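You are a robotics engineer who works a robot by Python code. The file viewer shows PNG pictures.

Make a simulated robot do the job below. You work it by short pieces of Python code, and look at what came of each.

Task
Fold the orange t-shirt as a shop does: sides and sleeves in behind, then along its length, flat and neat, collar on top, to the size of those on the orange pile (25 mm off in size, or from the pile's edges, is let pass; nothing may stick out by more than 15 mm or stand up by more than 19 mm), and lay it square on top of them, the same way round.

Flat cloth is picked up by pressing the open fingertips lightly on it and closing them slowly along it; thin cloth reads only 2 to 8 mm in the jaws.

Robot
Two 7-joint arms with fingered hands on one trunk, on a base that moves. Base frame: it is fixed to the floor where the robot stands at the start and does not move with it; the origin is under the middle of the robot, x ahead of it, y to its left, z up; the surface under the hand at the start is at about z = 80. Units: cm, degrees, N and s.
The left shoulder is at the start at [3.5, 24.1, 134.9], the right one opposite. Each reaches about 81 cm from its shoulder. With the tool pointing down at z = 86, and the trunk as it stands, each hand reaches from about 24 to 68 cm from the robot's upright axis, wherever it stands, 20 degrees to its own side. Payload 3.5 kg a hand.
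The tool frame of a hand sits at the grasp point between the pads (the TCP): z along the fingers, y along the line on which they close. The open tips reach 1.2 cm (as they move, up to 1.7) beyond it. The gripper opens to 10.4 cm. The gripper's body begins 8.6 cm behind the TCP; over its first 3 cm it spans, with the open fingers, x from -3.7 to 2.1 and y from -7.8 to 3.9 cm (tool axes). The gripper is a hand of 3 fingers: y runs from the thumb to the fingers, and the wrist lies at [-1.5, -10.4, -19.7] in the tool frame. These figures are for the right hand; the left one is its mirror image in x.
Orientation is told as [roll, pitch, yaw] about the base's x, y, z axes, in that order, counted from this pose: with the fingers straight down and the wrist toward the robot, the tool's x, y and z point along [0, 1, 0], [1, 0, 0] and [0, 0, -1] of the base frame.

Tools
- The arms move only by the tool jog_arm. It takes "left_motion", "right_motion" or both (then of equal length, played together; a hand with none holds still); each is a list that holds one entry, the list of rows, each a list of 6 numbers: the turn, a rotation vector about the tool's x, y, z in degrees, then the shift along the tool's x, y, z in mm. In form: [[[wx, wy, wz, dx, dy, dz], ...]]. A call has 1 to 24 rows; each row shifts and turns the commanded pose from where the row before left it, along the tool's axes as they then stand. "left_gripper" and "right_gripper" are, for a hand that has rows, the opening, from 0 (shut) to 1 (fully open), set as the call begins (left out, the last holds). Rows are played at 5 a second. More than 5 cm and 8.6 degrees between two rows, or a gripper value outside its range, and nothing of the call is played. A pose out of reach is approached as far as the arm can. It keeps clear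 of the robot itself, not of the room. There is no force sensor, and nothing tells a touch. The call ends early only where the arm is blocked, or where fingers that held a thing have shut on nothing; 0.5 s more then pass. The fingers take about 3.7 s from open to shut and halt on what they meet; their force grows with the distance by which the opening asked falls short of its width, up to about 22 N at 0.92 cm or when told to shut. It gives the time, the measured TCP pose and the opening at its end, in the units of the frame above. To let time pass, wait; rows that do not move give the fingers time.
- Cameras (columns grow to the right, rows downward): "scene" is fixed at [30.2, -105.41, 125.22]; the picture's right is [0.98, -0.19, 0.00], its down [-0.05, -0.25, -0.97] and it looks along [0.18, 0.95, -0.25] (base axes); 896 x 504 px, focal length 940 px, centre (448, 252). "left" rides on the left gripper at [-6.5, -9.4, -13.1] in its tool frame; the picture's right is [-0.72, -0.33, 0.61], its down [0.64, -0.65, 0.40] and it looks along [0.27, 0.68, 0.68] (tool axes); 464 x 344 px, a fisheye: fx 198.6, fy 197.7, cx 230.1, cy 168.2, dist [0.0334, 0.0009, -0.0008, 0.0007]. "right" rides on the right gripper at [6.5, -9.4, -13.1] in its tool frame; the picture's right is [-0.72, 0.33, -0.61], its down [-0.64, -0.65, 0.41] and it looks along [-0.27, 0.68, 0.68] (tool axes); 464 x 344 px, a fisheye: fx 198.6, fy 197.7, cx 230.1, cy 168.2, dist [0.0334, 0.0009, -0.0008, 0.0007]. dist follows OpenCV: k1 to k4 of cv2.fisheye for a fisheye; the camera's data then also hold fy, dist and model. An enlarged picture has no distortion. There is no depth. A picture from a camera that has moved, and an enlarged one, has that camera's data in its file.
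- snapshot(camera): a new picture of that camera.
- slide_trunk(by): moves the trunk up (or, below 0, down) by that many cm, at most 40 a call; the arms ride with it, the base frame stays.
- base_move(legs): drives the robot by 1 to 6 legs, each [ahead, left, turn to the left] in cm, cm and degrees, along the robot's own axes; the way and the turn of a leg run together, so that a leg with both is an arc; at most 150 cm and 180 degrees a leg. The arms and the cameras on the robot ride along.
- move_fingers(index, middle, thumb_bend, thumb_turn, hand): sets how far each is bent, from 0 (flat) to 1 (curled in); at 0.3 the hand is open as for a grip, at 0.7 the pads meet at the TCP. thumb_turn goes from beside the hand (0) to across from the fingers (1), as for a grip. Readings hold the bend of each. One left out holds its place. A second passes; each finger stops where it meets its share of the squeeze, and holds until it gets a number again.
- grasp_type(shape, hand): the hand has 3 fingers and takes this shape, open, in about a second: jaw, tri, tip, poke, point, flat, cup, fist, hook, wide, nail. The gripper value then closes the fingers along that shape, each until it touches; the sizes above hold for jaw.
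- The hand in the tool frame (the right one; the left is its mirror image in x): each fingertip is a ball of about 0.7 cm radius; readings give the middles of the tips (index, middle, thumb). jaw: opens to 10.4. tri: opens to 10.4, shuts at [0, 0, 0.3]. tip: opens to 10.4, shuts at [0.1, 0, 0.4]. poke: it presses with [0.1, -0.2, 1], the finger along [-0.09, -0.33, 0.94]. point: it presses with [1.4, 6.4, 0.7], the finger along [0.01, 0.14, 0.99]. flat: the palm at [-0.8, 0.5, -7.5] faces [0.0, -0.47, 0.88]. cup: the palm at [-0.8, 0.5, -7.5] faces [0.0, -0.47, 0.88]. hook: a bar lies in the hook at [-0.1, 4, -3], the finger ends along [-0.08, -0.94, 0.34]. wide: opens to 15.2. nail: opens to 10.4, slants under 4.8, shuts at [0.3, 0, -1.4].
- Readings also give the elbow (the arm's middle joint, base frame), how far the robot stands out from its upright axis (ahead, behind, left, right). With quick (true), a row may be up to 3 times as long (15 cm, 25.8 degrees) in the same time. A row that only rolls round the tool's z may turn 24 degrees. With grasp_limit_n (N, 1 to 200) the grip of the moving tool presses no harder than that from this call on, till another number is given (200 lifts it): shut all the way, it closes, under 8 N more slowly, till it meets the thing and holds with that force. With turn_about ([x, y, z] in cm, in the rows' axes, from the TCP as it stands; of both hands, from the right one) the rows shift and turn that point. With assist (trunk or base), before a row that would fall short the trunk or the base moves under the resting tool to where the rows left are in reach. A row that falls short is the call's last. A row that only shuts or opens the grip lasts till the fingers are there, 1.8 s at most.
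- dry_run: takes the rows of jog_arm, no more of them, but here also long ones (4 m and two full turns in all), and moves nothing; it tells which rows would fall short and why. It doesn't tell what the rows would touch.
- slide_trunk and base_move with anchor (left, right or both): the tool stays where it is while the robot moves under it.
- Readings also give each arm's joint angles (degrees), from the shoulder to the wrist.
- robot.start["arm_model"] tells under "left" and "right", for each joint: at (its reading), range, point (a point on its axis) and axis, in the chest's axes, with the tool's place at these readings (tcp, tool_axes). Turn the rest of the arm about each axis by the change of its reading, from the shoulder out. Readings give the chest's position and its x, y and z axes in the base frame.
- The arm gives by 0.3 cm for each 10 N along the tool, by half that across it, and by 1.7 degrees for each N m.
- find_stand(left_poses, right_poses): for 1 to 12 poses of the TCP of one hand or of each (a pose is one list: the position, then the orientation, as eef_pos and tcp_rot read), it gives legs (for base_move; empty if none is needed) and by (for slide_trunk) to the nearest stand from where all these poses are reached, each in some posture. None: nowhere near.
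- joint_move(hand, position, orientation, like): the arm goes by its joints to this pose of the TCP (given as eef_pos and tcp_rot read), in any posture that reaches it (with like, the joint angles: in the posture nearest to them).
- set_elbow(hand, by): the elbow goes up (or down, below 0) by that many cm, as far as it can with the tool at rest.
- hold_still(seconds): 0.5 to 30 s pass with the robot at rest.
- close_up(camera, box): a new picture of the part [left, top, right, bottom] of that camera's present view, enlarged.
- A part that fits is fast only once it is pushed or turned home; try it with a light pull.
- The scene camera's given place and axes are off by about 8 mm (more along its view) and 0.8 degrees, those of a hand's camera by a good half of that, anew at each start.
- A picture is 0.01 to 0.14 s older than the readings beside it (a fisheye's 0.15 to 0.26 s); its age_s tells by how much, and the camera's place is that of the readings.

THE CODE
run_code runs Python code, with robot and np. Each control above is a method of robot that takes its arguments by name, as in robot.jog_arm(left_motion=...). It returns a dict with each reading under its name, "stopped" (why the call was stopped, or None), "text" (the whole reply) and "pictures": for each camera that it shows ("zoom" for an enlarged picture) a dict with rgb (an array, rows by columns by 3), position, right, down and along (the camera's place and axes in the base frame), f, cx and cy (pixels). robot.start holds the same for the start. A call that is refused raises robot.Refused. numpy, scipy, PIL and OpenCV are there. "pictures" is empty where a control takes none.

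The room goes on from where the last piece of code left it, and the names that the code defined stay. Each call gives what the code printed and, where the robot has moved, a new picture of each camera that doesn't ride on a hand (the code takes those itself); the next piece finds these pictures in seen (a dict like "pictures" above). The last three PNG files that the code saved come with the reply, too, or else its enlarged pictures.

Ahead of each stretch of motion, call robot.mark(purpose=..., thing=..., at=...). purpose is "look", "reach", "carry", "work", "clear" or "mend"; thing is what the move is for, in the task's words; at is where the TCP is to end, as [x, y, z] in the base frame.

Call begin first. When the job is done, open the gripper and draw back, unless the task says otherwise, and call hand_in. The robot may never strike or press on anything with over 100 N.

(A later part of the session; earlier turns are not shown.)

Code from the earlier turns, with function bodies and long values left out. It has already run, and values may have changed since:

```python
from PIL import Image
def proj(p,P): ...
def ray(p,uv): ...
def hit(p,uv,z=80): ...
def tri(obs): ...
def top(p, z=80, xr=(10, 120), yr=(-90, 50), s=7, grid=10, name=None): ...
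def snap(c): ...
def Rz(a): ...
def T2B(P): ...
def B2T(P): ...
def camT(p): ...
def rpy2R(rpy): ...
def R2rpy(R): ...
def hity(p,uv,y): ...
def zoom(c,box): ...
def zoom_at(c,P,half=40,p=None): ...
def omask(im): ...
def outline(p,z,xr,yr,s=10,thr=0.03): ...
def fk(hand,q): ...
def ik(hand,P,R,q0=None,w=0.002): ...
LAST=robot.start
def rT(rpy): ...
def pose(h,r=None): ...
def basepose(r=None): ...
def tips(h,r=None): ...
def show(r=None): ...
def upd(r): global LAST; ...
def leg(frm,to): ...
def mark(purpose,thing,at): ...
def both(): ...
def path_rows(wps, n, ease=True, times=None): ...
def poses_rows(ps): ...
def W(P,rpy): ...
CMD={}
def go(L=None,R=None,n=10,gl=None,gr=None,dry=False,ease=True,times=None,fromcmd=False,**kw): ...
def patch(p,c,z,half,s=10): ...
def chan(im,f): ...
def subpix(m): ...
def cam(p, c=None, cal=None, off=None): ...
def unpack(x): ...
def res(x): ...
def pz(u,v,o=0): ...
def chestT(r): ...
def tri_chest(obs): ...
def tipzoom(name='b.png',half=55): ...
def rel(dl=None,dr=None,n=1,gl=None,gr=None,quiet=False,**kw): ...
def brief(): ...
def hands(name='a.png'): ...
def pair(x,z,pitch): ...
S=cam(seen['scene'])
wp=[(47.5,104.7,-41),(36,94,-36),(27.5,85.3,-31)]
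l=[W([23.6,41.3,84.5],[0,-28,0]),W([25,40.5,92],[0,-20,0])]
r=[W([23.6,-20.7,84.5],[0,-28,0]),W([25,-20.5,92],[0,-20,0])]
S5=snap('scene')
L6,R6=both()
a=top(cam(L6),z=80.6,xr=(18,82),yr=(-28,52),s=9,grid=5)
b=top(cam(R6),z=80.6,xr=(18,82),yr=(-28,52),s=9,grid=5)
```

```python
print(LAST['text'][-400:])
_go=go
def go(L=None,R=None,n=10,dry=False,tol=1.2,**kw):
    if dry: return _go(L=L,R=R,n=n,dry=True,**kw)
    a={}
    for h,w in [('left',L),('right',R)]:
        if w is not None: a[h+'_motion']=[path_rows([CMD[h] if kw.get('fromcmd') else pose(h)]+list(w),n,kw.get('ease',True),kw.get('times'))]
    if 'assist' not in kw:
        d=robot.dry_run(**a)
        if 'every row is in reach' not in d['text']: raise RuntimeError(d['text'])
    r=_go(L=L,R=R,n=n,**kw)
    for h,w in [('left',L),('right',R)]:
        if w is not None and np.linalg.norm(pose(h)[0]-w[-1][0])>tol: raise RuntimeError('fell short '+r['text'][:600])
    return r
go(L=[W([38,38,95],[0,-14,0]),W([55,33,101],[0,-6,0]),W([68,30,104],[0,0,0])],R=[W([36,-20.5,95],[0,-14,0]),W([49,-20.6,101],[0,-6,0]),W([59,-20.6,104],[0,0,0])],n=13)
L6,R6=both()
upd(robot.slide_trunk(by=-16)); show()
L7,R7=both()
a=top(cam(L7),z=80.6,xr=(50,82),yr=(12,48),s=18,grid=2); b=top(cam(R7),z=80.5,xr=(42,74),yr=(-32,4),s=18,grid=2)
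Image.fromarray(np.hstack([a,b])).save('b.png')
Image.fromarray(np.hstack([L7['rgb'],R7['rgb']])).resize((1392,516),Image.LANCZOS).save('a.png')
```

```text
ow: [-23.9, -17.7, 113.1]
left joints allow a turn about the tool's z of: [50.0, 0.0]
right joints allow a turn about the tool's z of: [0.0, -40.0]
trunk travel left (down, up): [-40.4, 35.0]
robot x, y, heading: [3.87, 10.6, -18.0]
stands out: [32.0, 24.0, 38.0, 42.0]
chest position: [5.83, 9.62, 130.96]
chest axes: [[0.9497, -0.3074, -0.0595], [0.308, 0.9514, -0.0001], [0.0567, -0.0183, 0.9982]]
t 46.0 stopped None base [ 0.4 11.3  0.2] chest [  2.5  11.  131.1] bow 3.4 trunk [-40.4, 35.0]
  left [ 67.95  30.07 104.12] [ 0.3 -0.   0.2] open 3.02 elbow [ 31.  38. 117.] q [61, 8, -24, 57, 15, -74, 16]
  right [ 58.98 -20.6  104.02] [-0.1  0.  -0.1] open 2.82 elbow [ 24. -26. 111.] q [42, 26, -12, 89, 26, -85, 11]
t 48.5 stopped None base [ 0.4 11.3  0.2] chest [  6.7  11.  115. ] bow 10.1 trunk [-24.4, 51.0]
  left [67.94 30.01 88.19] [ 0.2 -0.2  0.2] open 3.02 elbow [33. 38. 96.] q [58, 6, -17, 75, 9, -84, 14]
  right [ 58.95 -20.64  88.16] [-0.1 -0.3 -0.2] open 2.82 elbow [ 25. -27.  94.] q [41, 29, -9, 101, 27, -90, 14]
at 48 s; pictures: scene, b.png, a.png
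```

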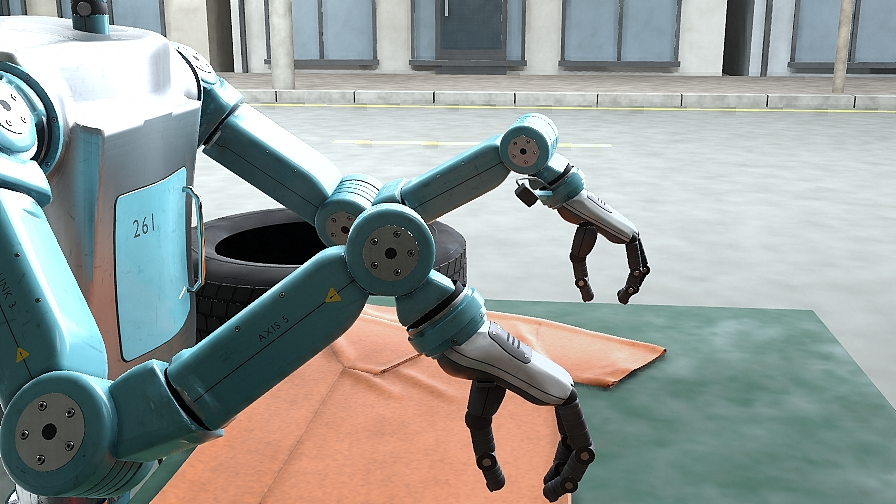

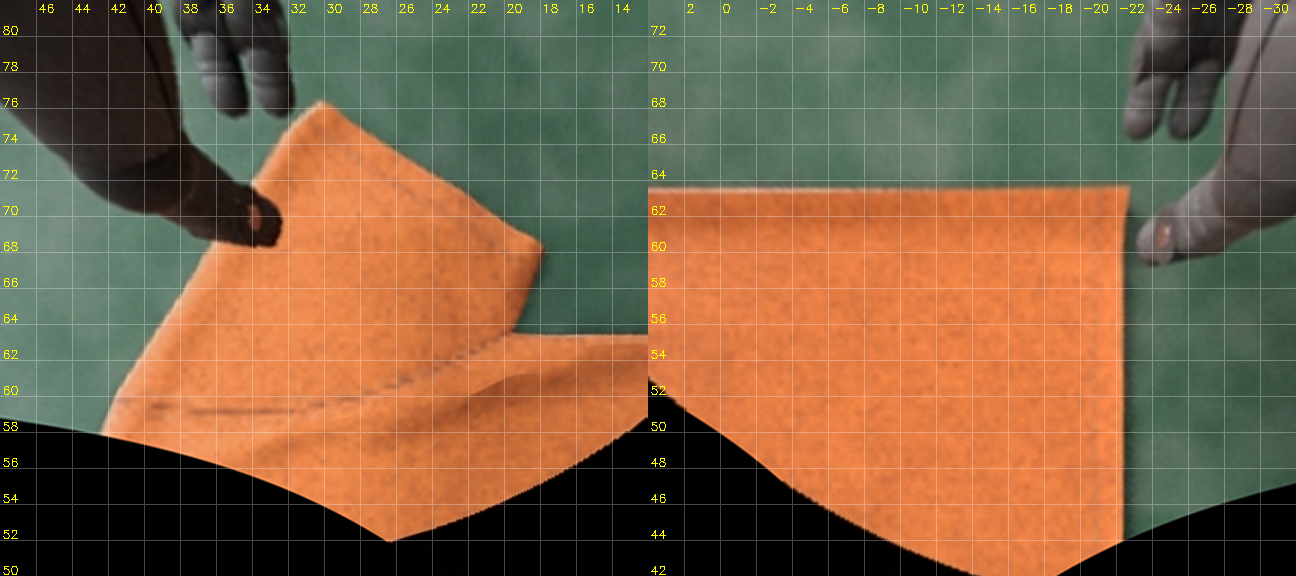

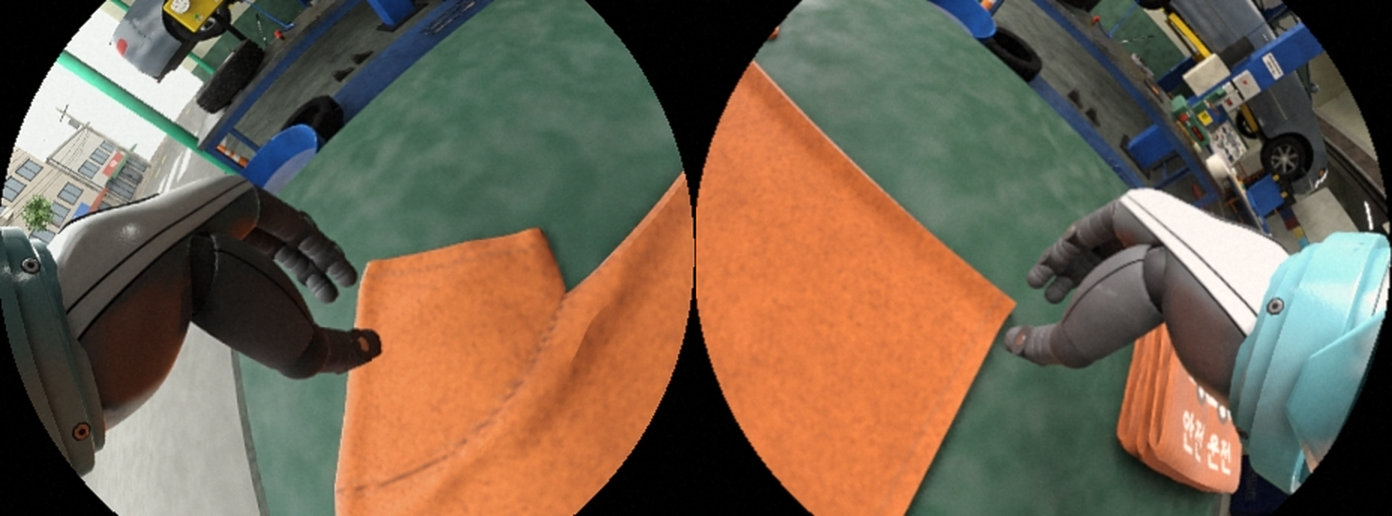

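```python
go(L=[W([72,29.8,84],[0,0,0]),W([72.4,29.8,81.6],[0,0,0])],R=[W([60.1,-20.5,84],[0,0,0]),W([60.3,-20.5,81.7],[0,0,0])],n=7)
brief()
rel([0,0,-.35],[0,0,-.35],n=1)
tipzoom()
```

```text
t 50.3 stopped None base [ 0.4 11.3  0.2] chest [  6.7  11.  115. ] bow 10.2 trunk [-24.4, 51.0]
  left [72.37 29.73 81.44] [-0.2  0.1 -0.3] open 3.02 elbow [35. 37. 99.] q [65, 6, -25, 49, 14, -63, 15]
  right [ 60.35 -20.5   81.54] [-0.2  0.4 -0.1] open 2.82 elbow [ 24. -26.  92.] q [38, 27, -11, 93, 24, -79, 12]
left cmd [72.4 29.8 81.6] at [72.37 29.73 81.44] [-0.2  0.1 -0.3] open 3.02 tipz [80.39 80.38 80.39] bend [0.58, 0.58, 0.59, 1.0] None
right cmd [ 60.3 -20.5  81.7] at [ 60.35 -20.5   81.54] [-0.2  0.4 -0.1] open 2.82 tipz [80.46 80.44 80.52] bend [0.58, 0.58, 0.59, 1.0] None
left cmd [72.4  29.8  81.25] at [72.38 29.77 81.22] [-0.2 -0.1 -0.3] open 3.04 tipz [80.18 80.17 80.17] bend [0.58, 0.58, 0.59, 1.0] None
right cmd [ 60.3  -20.5   81.35] at [ 60.37 -20.49  81.4 ] [-0.2  0.2 -0.1] open 2.84 tipz [80.33 80.31 80.37] bend [0.58, 0.58, 0.59, 1.0] None
at 51 s; pictures: scene, b.png
```

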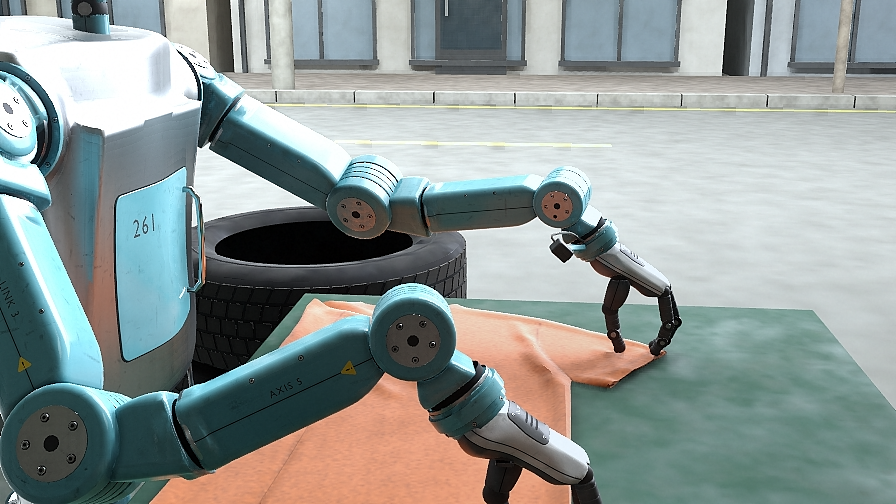

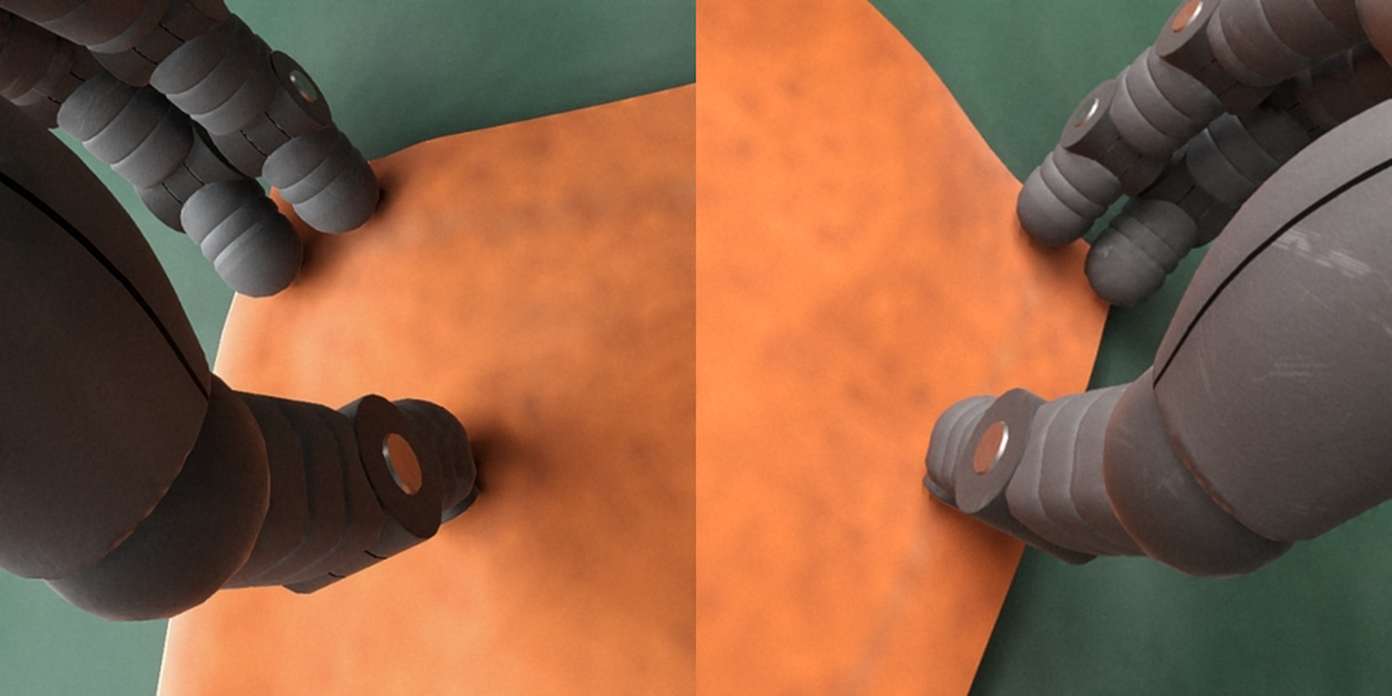

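```python
def pinch(sl,sr,press=(.15,.1),nrows=5,hold=3,**kw):
    a={}
    for h,sft,p in [('left',sl,press[0]),('right',sr,press[1])]:
        if sft is None: continue
        R=pose(h)[1]; v=R.T@np.array(sft,float)*10/nrows; dn=R.T@np.array([0,0,-p*10])
        rows=[[0,0,0,*map(float,v+(dn if i==0 else 0))] for i in range(nrows)]+[[0]*6]*hold
        a[h+'_motion']=[rows]; a[h+'_gripper']=0.
        CMD[h]=(CMD[h][0]+np.array(sft,float)+[0,0,-p],CMD[h][1])
    upd(robot.jog_arm(**a,**kw)); brief()
mark('work','pinch the far sleeve tip and hem corner',[58.9,-20.5,81.3])
pinch([-1.45,0,0],[-1.35,0,0])
tipzoom(); hands();
```

```text
left cmd [70.95 29.8  81.1 ] at [71.   29.78 81.25] [-0.3 -0.1 -0.3] open 0.0 tipz [80.05 80.17 80.16] bend [0.68, 0.71, 0.7, 1.0] None
right cmd [ 58.95 -20.5   81.25] at [ 58.93 -20.41  81.37] [-0.1  0.3 -0.1] open 0.0 tipz [80.25 80.36 80.31] bend [0.7, 0.71, 0.7, 1.0] None
at 53 s; pictures: scene, b.png, a.png
```

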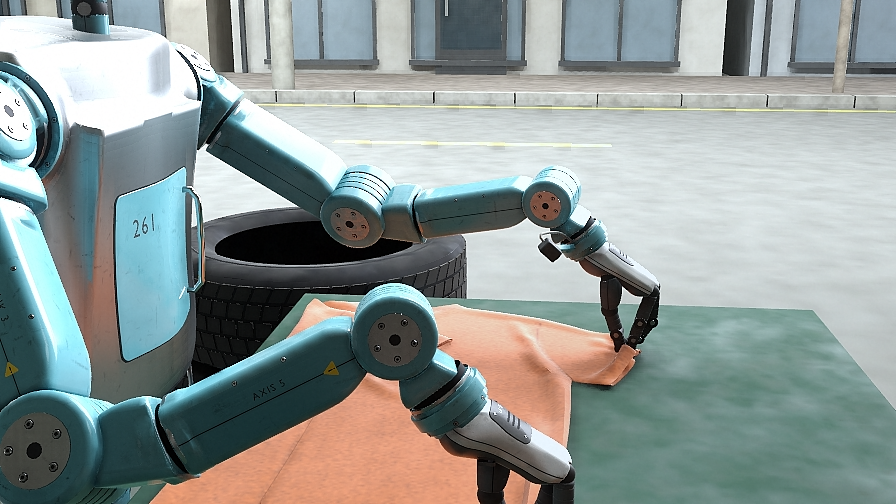

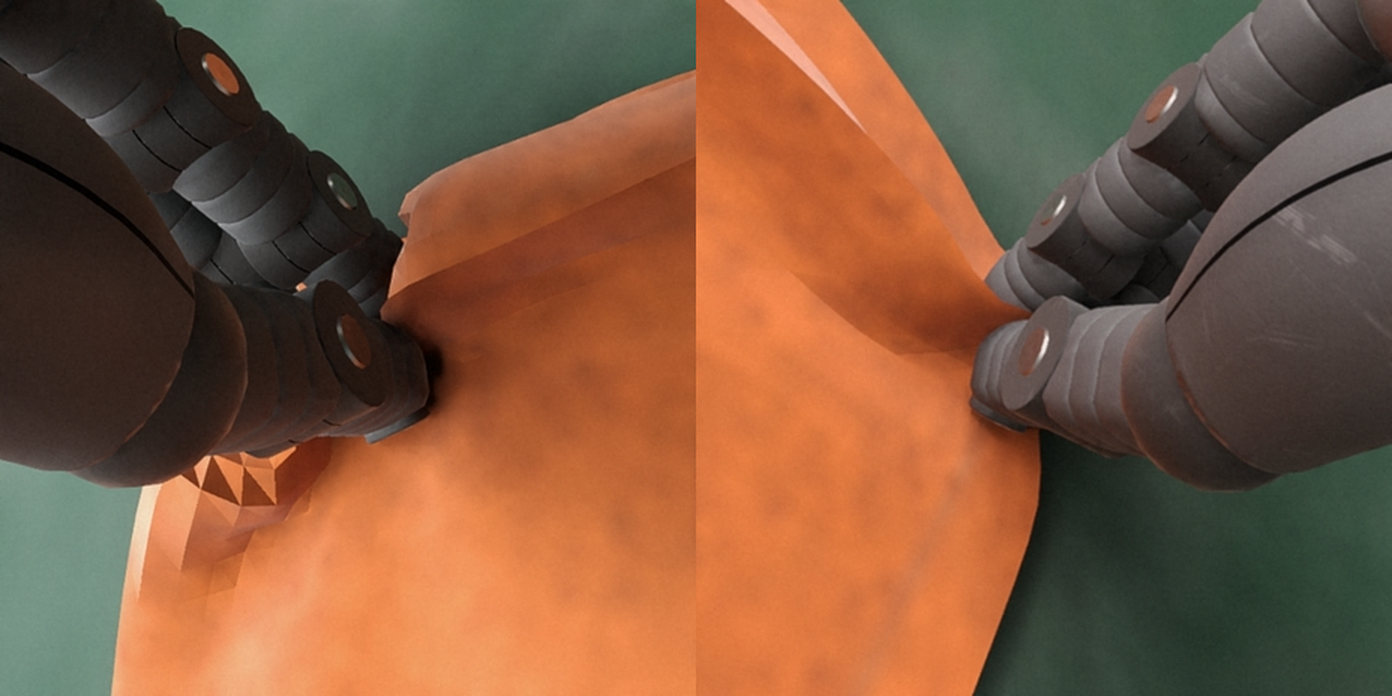

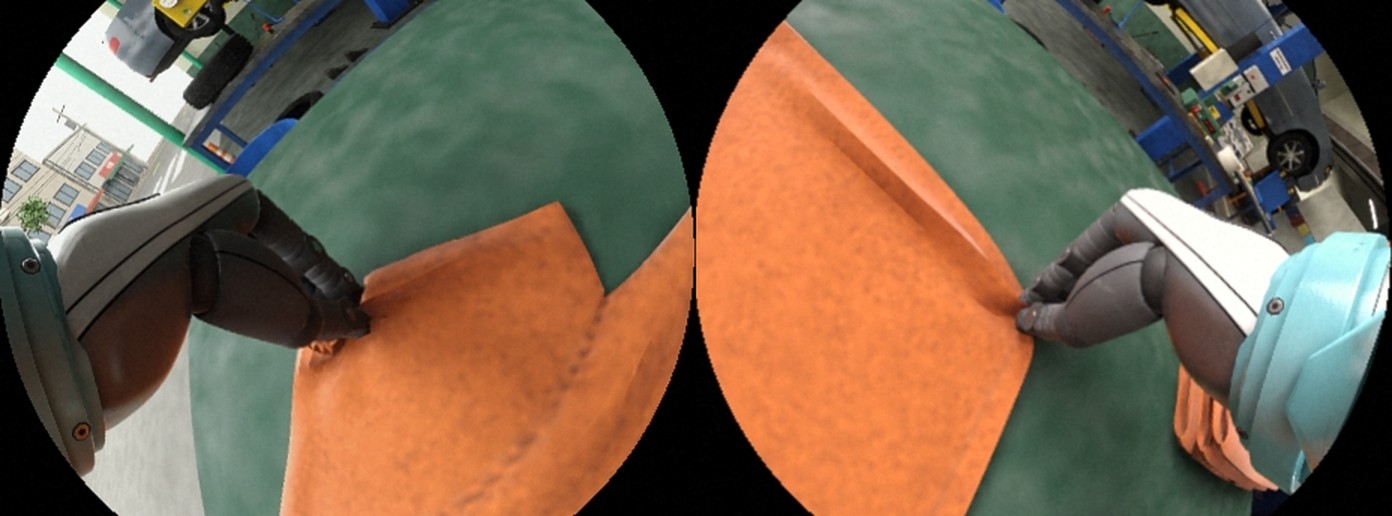

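```python
XF=52.7
def arc(r,y,z0,angs,pitches,hs=1.0,p=1.5):
    out=[]
    for a,pt in zip(angs,pitches):
        c,s_=np.cos(np.radians(a)),np.sin(np.radians(a)); k=(abs(c)**p+abs(s_)**p)**(-1/p)
        out.append(W([XF+r*k*c,y,z0+hs*r*k*s_],[0,pt,0]))
    return out
mark('work','fold the far side and sleeve over the back',[46.3,-20.5,82.6])
angs=[20,45,70,95]; pit=[-2,-6,-10,-14]
go(L=arc(18.25,29.8,81.2,angs,pit,1.03),R=arc(6.25,-20.5,81.3,angs,pit,1.2),n=13,fromcmd=True,times=[0,20,45,70,95])
hands(); Image.fromarray(zoom('scene',[380,200,700,504])['rgb']).save('b.png')
```

```text
t 56.2 stopped None base [ 0.4 11.3  0.2] chest [  6.7  11.  115. ] bow 10.2 trunk [-24.4, 51.0]
  left [51.18 29.88 99.62] [  0.  -13.9  -0.1] open 0.0 elbow [28. 46. 94.] q [47, 22, -22, 134, 16, -111, 34]
  right [ 52.22 -20.48  88.53] [  0.1 -13.6   0.2] open 0.0 elbow [ 15. -30.  90.] q [18, 33, 1, 126, 25, -80, 18]
at 57 s; pictures: scene, a.png, b.png
```

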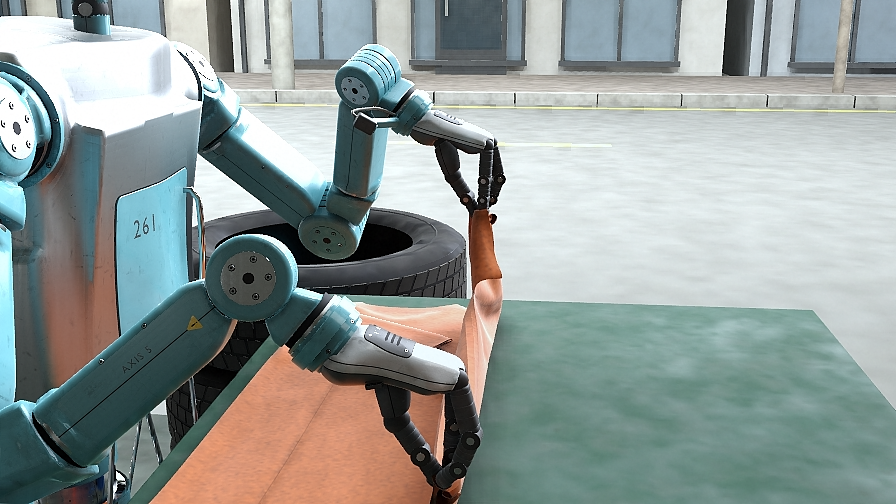

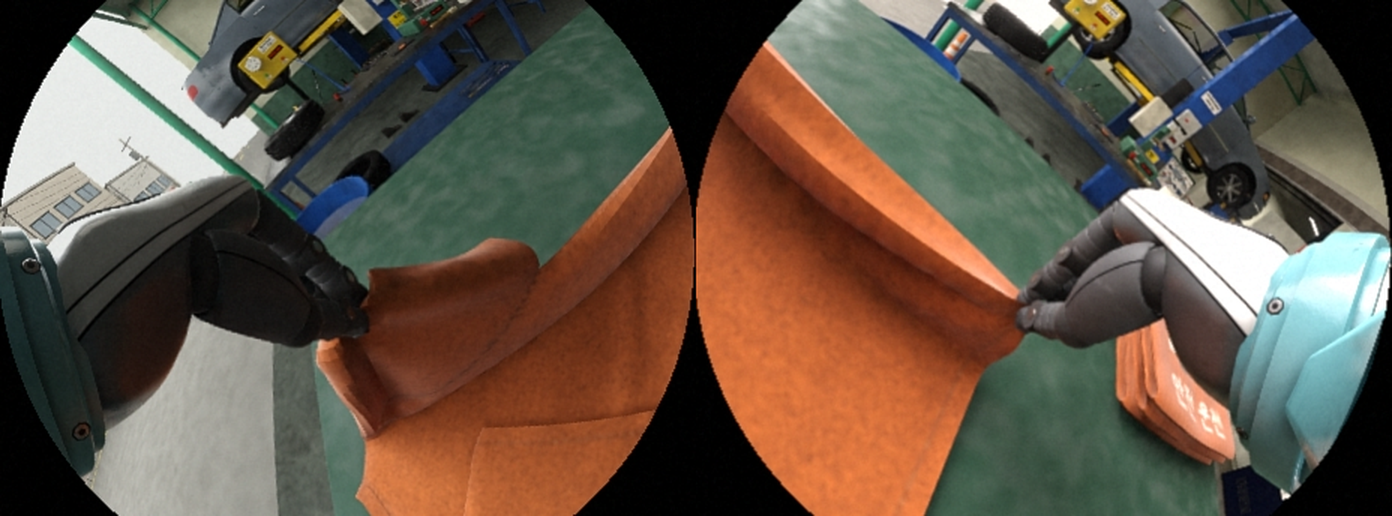

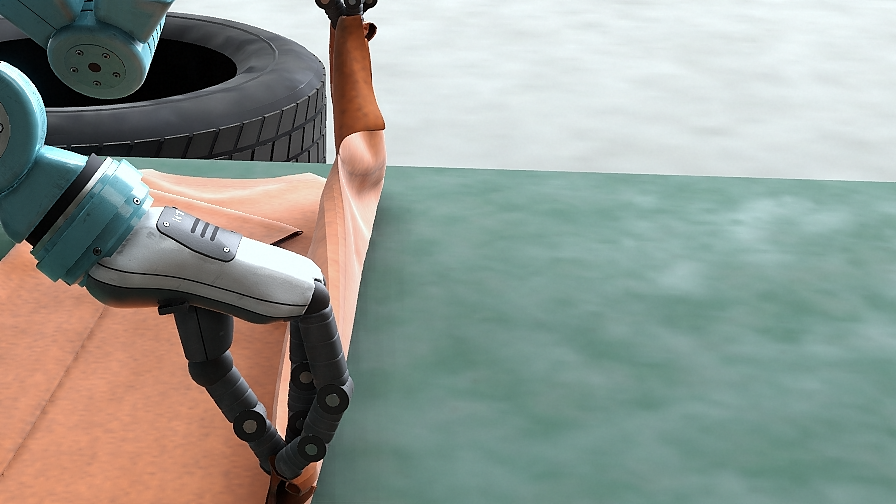

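```python
upd(robot.slide_trunk(by=11,anchor='both')); show()
angs=[115,140,160]; pit=[-20,-26,-30]
l=arc(18.25,29.8,81.8,angs,pit,1.0,p=1.7); r=arc(6.6,-20.5,82.0,angs,pit,1.1,p=2)
print([w[0].round(1) for w in l],[w[0].round(1) for w in r])
go(L=l,R=r,n=11,times=[95,115,140,160])
hands(); Image.fromarray(zoom('scene',[230,230,560,504])['rgb']).save('b.png')
```

```text
t 59.0 stopped None base [ 0.4 11.3  0.2] chest [  3.6  11.  126. ] bow 5.0 trunk [-35.4, 40.0]
  left [51.17 29.88 99.45] [  0.  -13.7  -0.2] open 0.0 elbow [ 19.  47. 101.] q [28, 26, -27, 124, 8, -87, 36]
  right [ 52.22 -20.48  88.45] [  0.1 -13.5   0.3] open 0.0 elbow [ 11. -27.  99.] q [9, 27, -4, 108, 18, -58, 14]
[array([45.3, 29.8, 97.6]), array([39.5, 29.8, 92.8]), array([36.1, 29.8, 87.8])] [array([ 49.9, -20.5,  88.6]), array([ 47.6, -20.5,  86.7]), array([ 46.5, -20.5,  84.5])]
Traceback (most recent call last):
  File "code30", line 6, in <module>
    go(L=l,R=r,n=11,times=[95,115,140,160])
    ~~^^^^^^^^^^^^^^^^^^^^^^^^^^^^^^^^^^^^^
  File "code26", line 8, in go
    if w is not None: a[h+'_motion']=[path_rows([CMD[h] if kw.get('fromcmd') else pose(h)]+list(w),n,kw.get('ease',True),kw.get('times'))]
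                                      ~~~~~~~~~^^^^^^^^^^^^^^^^^^^^^^^^^^^^^^^^^^^^^^^^^^^^^^^^^^^^^^^^^^^^^^^^^^^^^^^^^^^^^^^^^^^^^^^^^^
  File "code9", line 18, in path_rows
    Pq=PchipInterpolator(t,Ps)(s); Rq=Slerp(t,Rs)(s).as_matrix()
                                      ~~~~~~~~~~~^^^
ValueError: Interpolation times must be within the range [0.59375, 1.0], both inclusive.
at 59 s; pictures: scene
```

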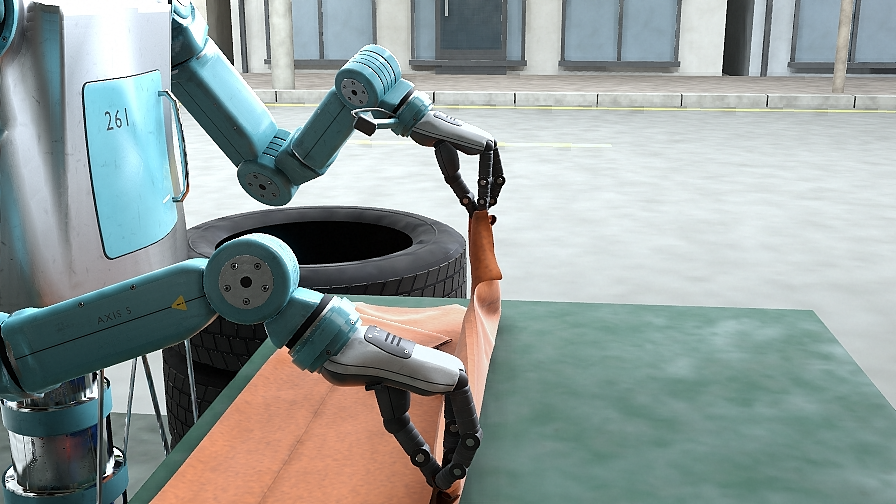

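```python
go(L=l,R=r,n=11,times=[0,20,45,65])
hands(); Image.fromarray(zoom('scene',[230,230,560,504])['rgb']).save('b.png')
```

```text
t 62.4 stopped None base [ 0.4 11.3  0.2] chest [  3.6  11.  126. ] bow 5.0 trunk [-35.4, 40.0]
  left [36.18 29.72 87.91] [  0.  -30.1   0. ] open 0.0 elbow [ -4.  50. 101.] q [-20, 32, -31, 132, -45, -49, 64]
  right [ 46.47 -20.48  84.52] [  0.  -30.2  -0.5] open 0.0 elbow [ -0. -24.  98.] q [-13, 20, 2, 111, 7, -25, 14]
at 63 s; pictures: scene, a.png, b.png
```

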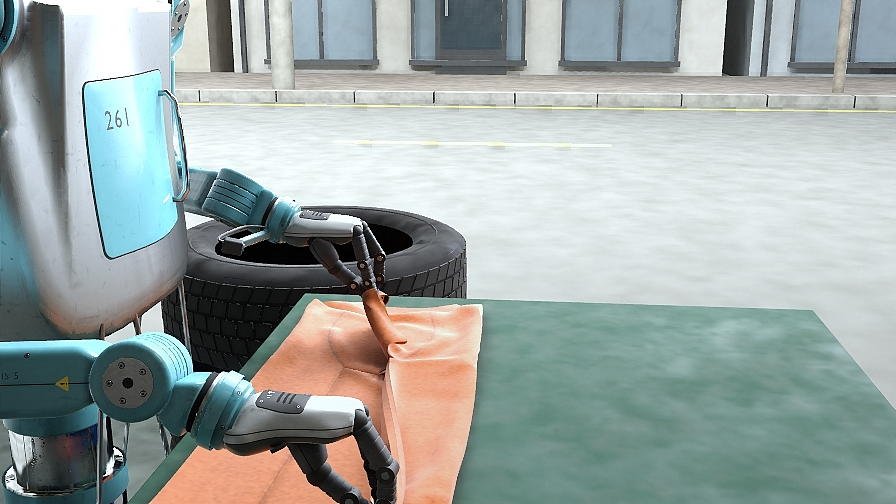

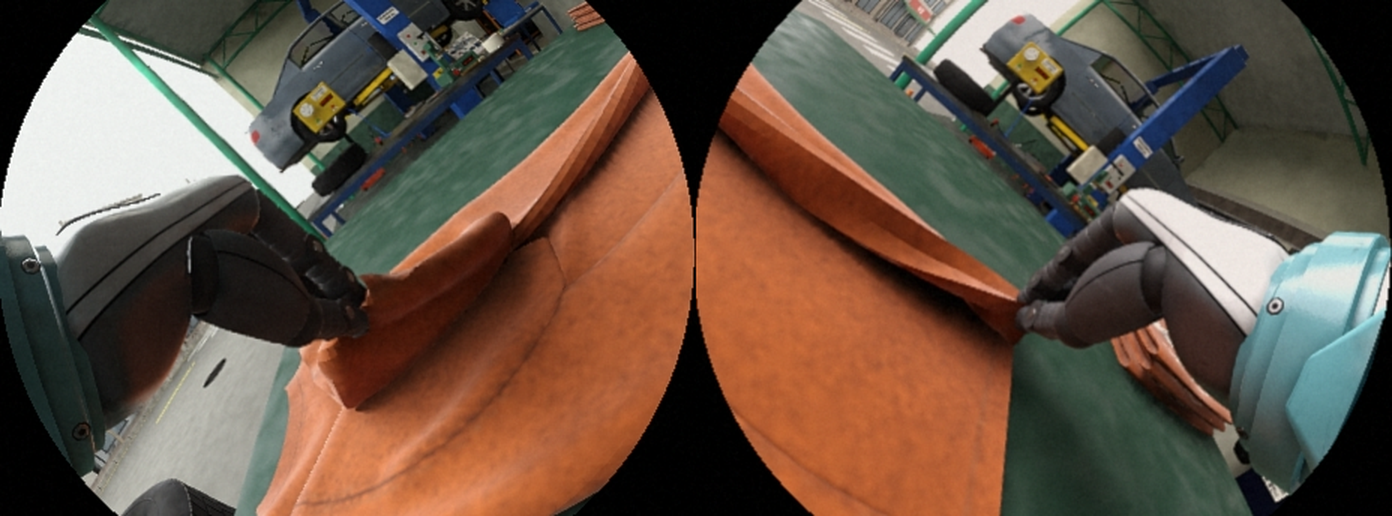

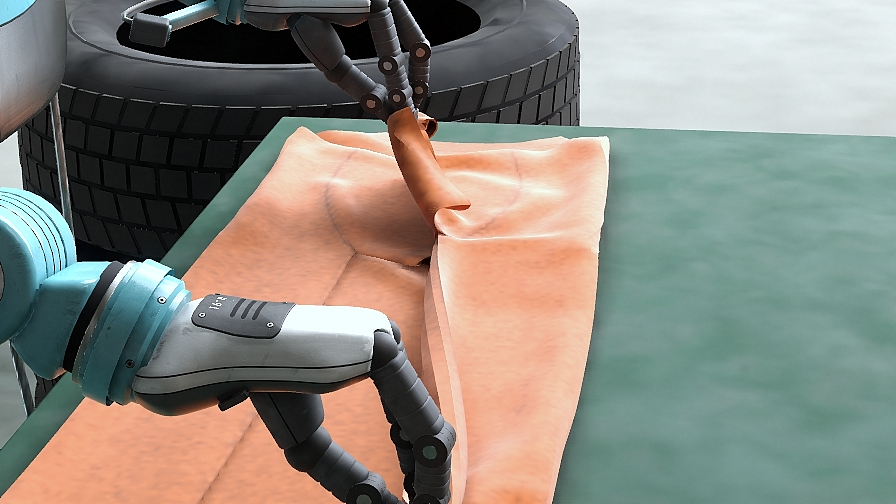

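```python
S=cam(snap('scene'))
for uv in [(482,310),(478,370),(473,430),(455,500)]: print(hit(S,uv,81).round(1))
top(S,z=81,xr=(18,62),yr=(-20,52),s=16,grid=2,name='a.png');
```

```text
[50.6 43.  81. ]
[52.2 19.  81. ]
[53.1  1.8 81. ]
[ 52.8 -13.1  81. ]
at 63 s; pictures: a.png
```

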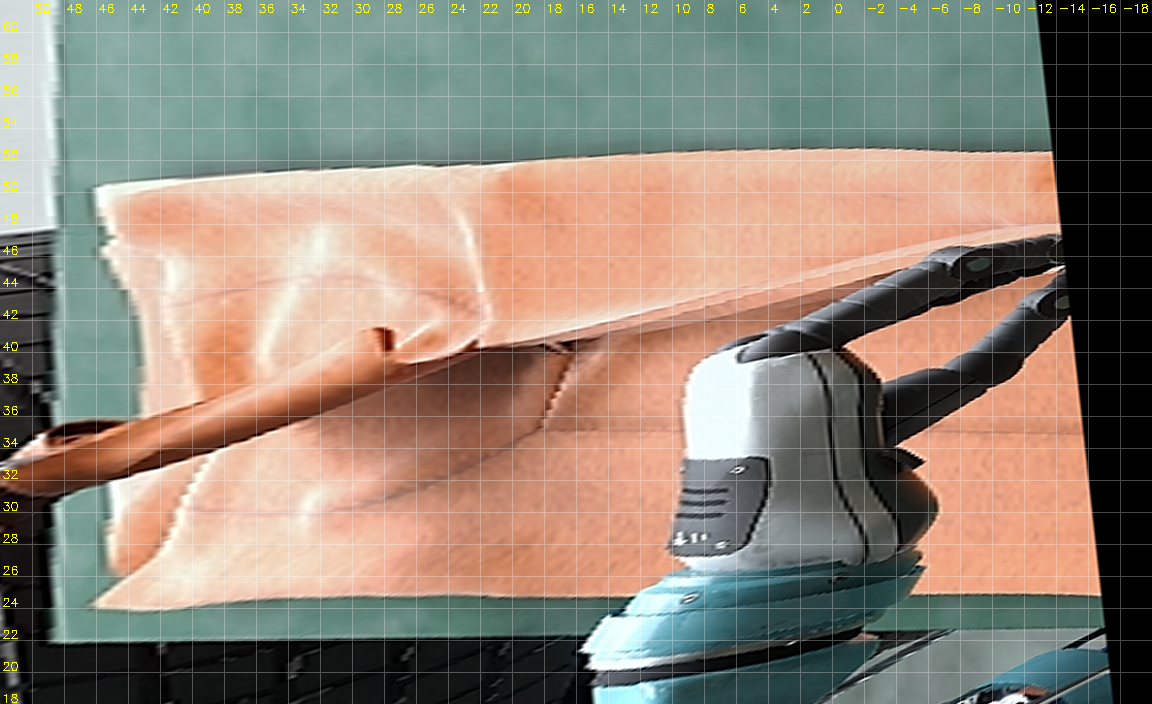

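```python
mark('mend','far side fold, too narrow at the shoulder',[46.3,-20.5,82.6])
l=[W([42,30,93],[0,-25,0]),W([50,30.3,96.8],[0,-20,0]),W([57.5,30.6,96],[0,-16,0])]
r=[W([48,-20.4,86.2],[0,-26,0]),W([51,-20.3,87.2],[0,-20,0]),W([53.8,-20.2,86.8],[0,-16,0])]
go(L=l,R=r,n=12,times=[0,1,2,3],fromcmd=True)
Image.fromarray(zoom('scene',[330,200,660,504])['rgb']).save('b.png'); hands();
```

```text
t 65.6 stopped None base [ 0.4 11.3  0.2] chest [  3.6  11.  126. ] bow 5.1 trunk [-35.4, 40.0]
  left [57.5  30.53 96.14] [ -0.3 -16.3   0. ] open 0.0 elbow [ 20.  47. 102.] q [32, 25, -29, 107, 7, -72, 35]
  right [ 53.81 -20.23  86.86] [ -0.4 -16.2  -0.1] open 0.0 elbow [ 11. -25.  99.] q [10, 25, -5, 103, 14, -52, 14]
at 66 s; pictures: scene, b.png, a.png
```

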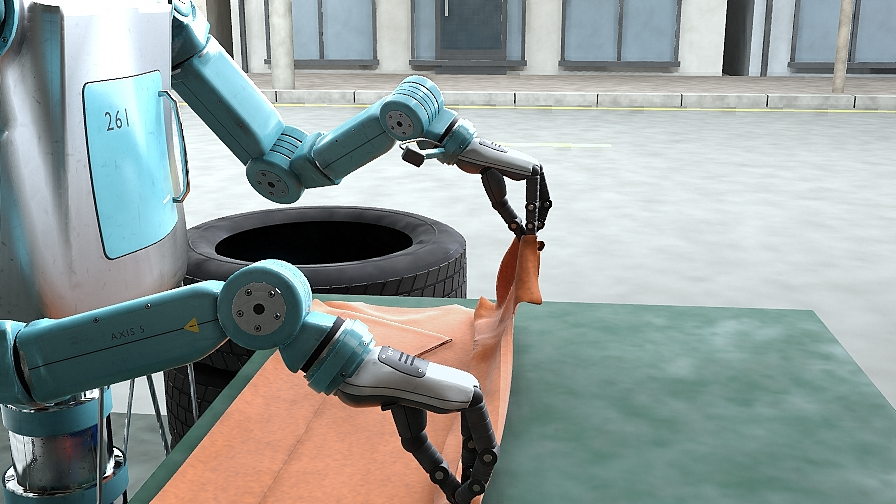

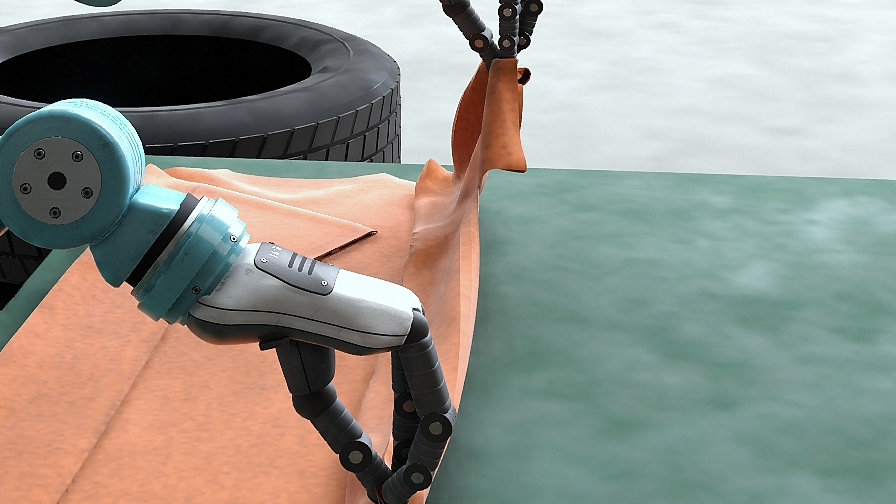

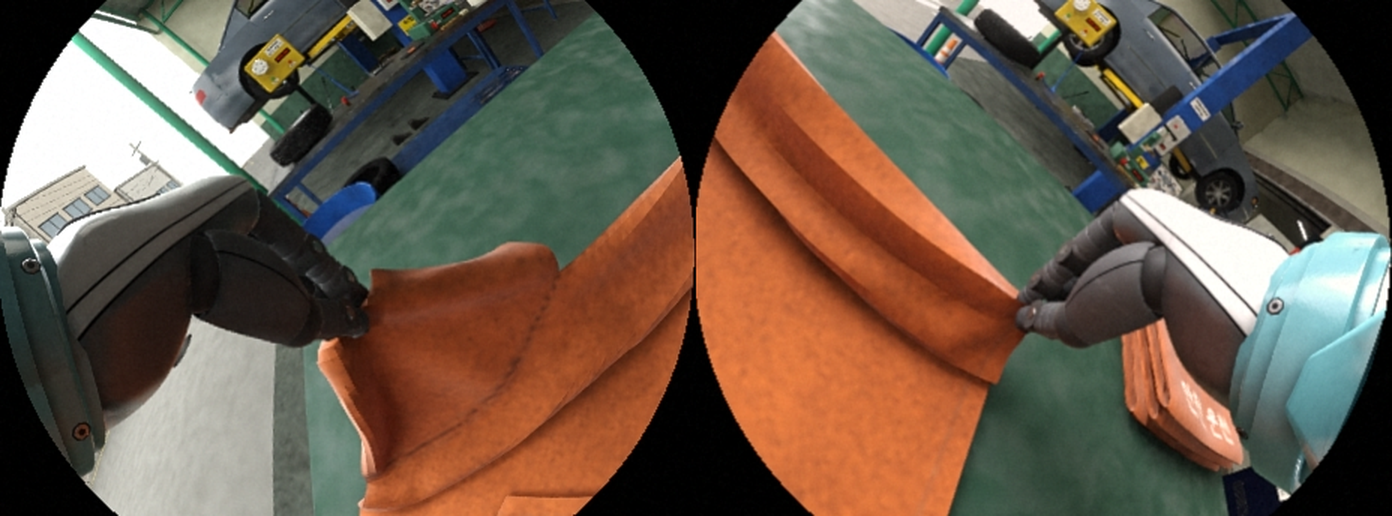

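```python
z=zoom('right',[130,170,250,290]); a=z['rgb']
z=zoom('left',[200,224,320,344]); b=z['rgb']
Image.fromarray(np.hstack([b,a])).resize((1392,696),Image.LANCZOS).save('a.png')
Image.fromarray(zoom('scene',[420,270,570,360])['rgb']).save('b.png')
l_,r_=both()
a=top(cam(l_),z=81.5,xr=(40,64),yr=(8,50),s=18,grid=2); b=top(cam(r_),z=81.5,xr=(40,64),yr=(-28,6),s=18,grid=2)
Image.fromarray(np.hstack([a,b])).save('c.png')
```

```text
at 66 s; pictures: a.png, b.png, c.png
```

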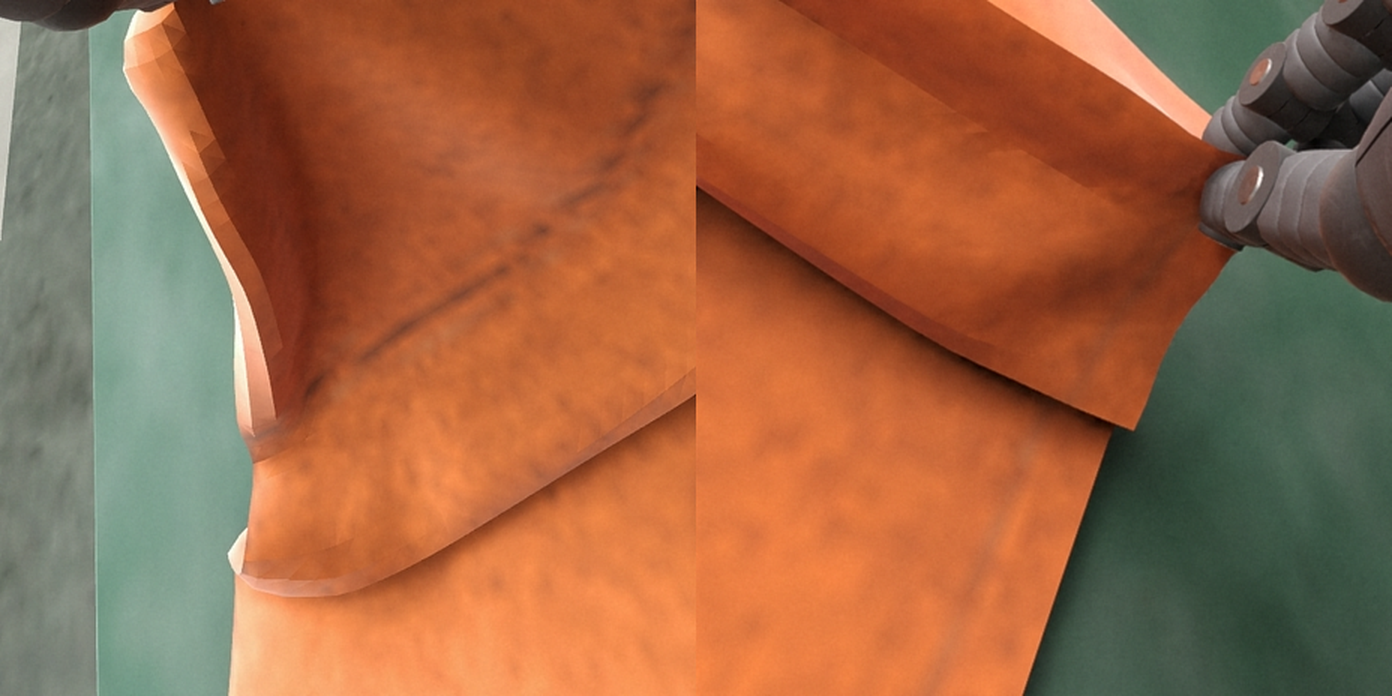

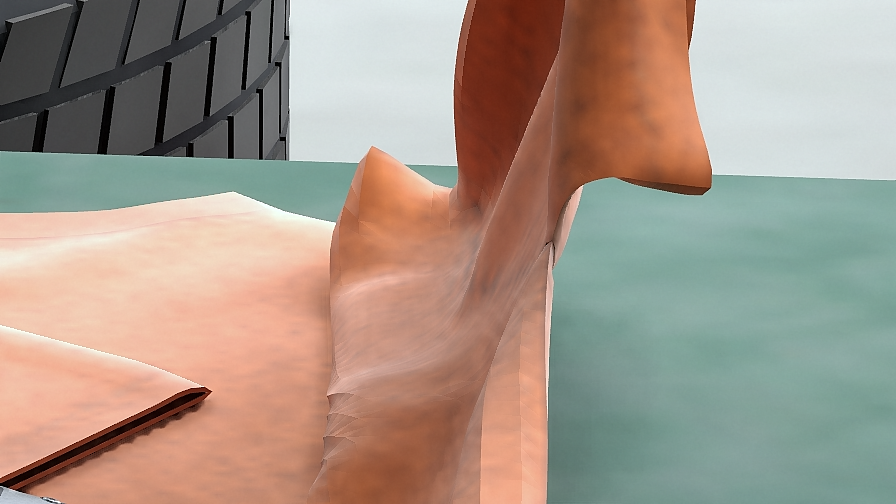

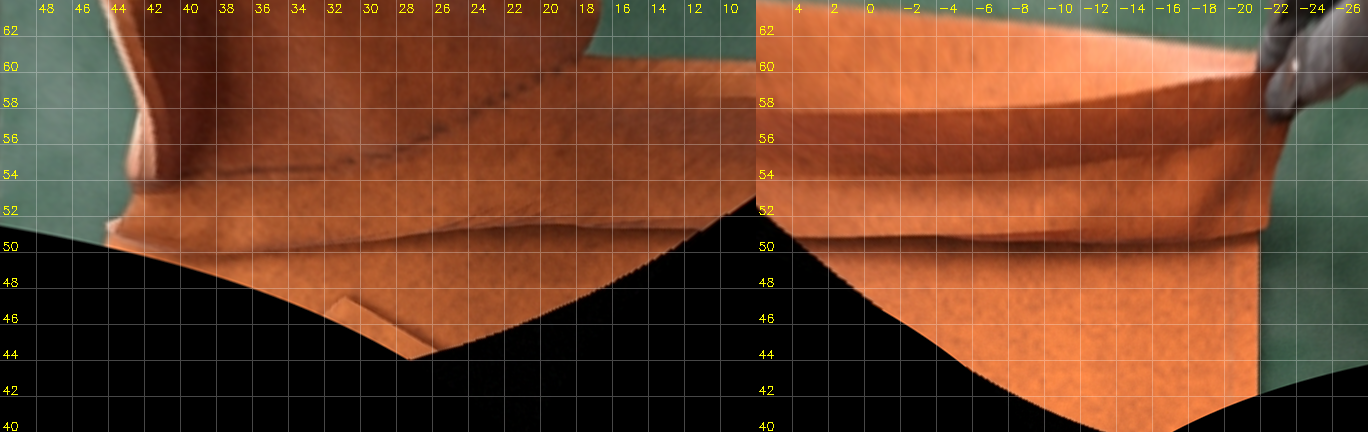

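```python
l=[W([63.3,30.2,95.8],[0,-12,0]),W([63.5,30.3,91.5],[0,-12,0])]
r=[W([56.6,-20.1,86.3],[0,-12,0]),W([56.6,-20.3,85],[0,-12,0])]
go(L=l,R=r,n=7,times=[0,1.2,2],fromcmd=True)
Image.fromarray(zoom('scene',[400,220,660,460])['rgb']).save('b.png'); hands();
```

```text
t 68.2 stopped None base [ 0.4 11.3  0.2] chest [  3.6  11.  126. ] bow 5.1 trunk [-35.4, 40.0]
  left [63.55 30.29 91.64] [ -0.3 -12.5   0.1] open 0.0 elbow [ 24.  43. 103.] q [40, 18, -31, 84, 9, -62, 31]
  right [ 56.58 -20.35  85.13] [  0.1 -12.3  -0.2] open 0.0 elbow [ 15. -25.  99.] q [18, 24, -8, 92, 17, -52, 11]
at 68 s; pictures: scene, b.png, a.png
```

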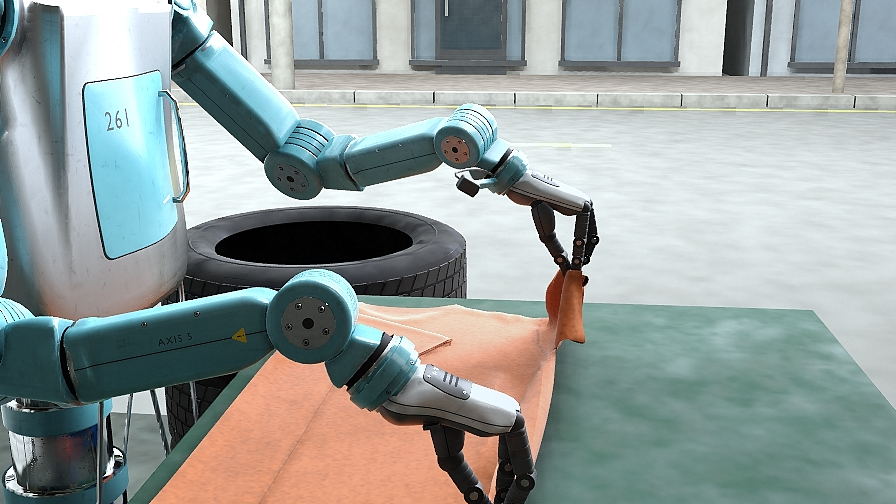

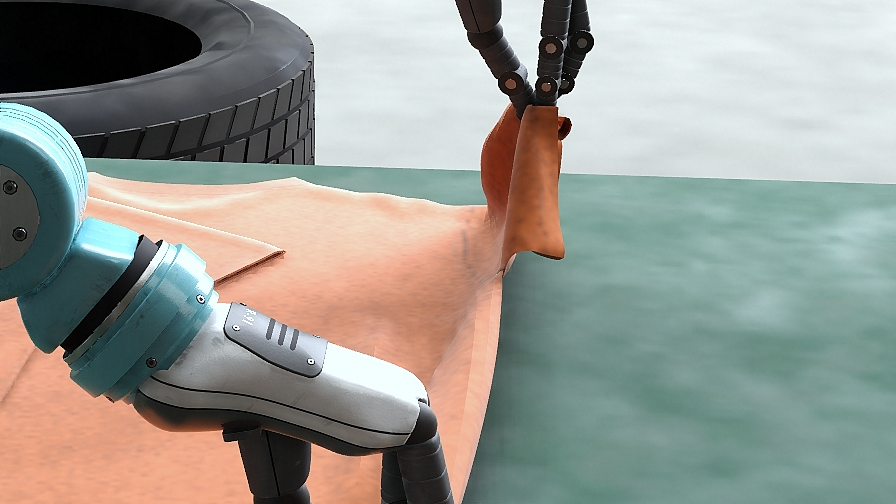

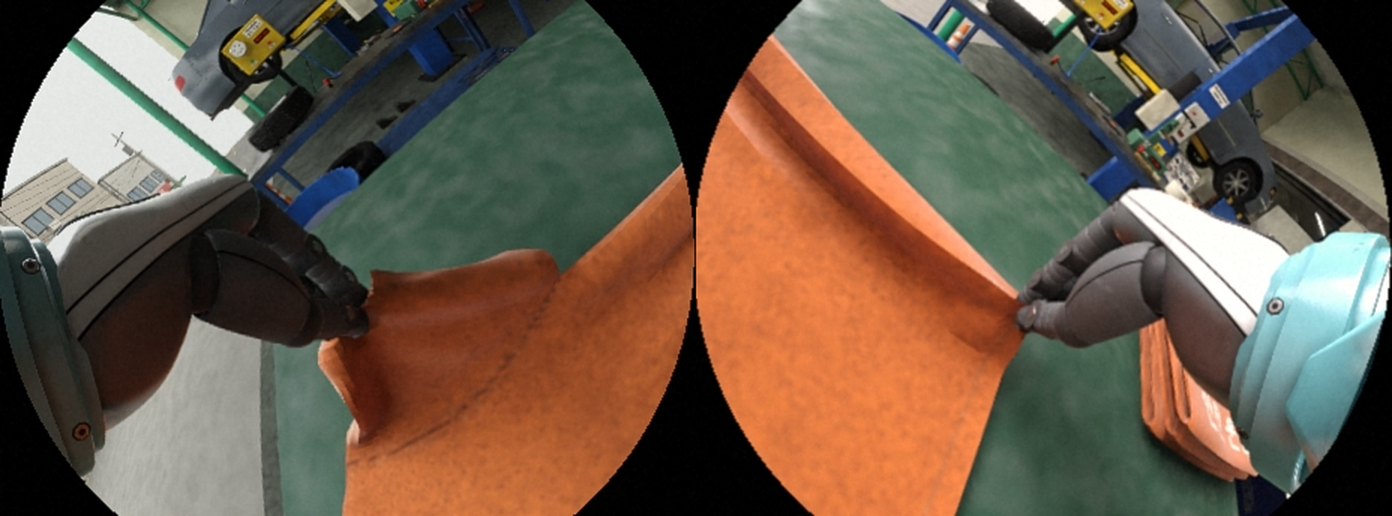

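```python
mark('work','fold the far side and sleeve over the back',[46.3,-20.5,82.6])
l=[W([58,30.3,94.3],[0,-14,0]),W([52,30.4,95.2],[0,-17,0]),W([46,30.4,93.6],[0,-22,0]),W([40.5,30.4,89.8],[0,-27,0]),W([36.8,30.4,85.8],[0,-30,0])]
r=[W([54.8,-20.3,87],[0,-14,0]),W([52.3,-20.3,88],[0,-17,0]),W([49.8,-20.3,87.7],[0,-22,0]),W([47.7,-20.4,86.2],[0,-27,0]),W([46.5,-20.4,84.2],[0,-30,0])]
go(L=l,R=r,n=17,times=[0,1,2,3,4,5],fromcmd=True)
S=cam(snap('scene')); top(S,z=81,xr=(18,62),yr=(-20,52),s=16,grid=2,name='c.png');
Image.fromarray(zoom('scene',[230,230,560,504])['rgb']).save('b.png'); hands();
```

```text
t 72.1 stopped None base [ 0.4 11.3  0.2] chest [  3.6  11.  126. ] bow 5.1 trunk [-35.4, 40.0]
  left [36.81 30.4  85.98] [ -0.  -30.1  -0.1] open 0.0 elbow [ -4.  49. 101.] q [-21, 31, -29, 128, -45, -45, 65]
  right [ 46.46 -20.37  84.25] [ -0.2 -30.    0.1] open 0.0 elbow [ -0. -24.  98.] q [-13, 21, 2, 110, 7, -25, 14]
at 72 s; pictures: scene, c.png, b.png, a.png
```

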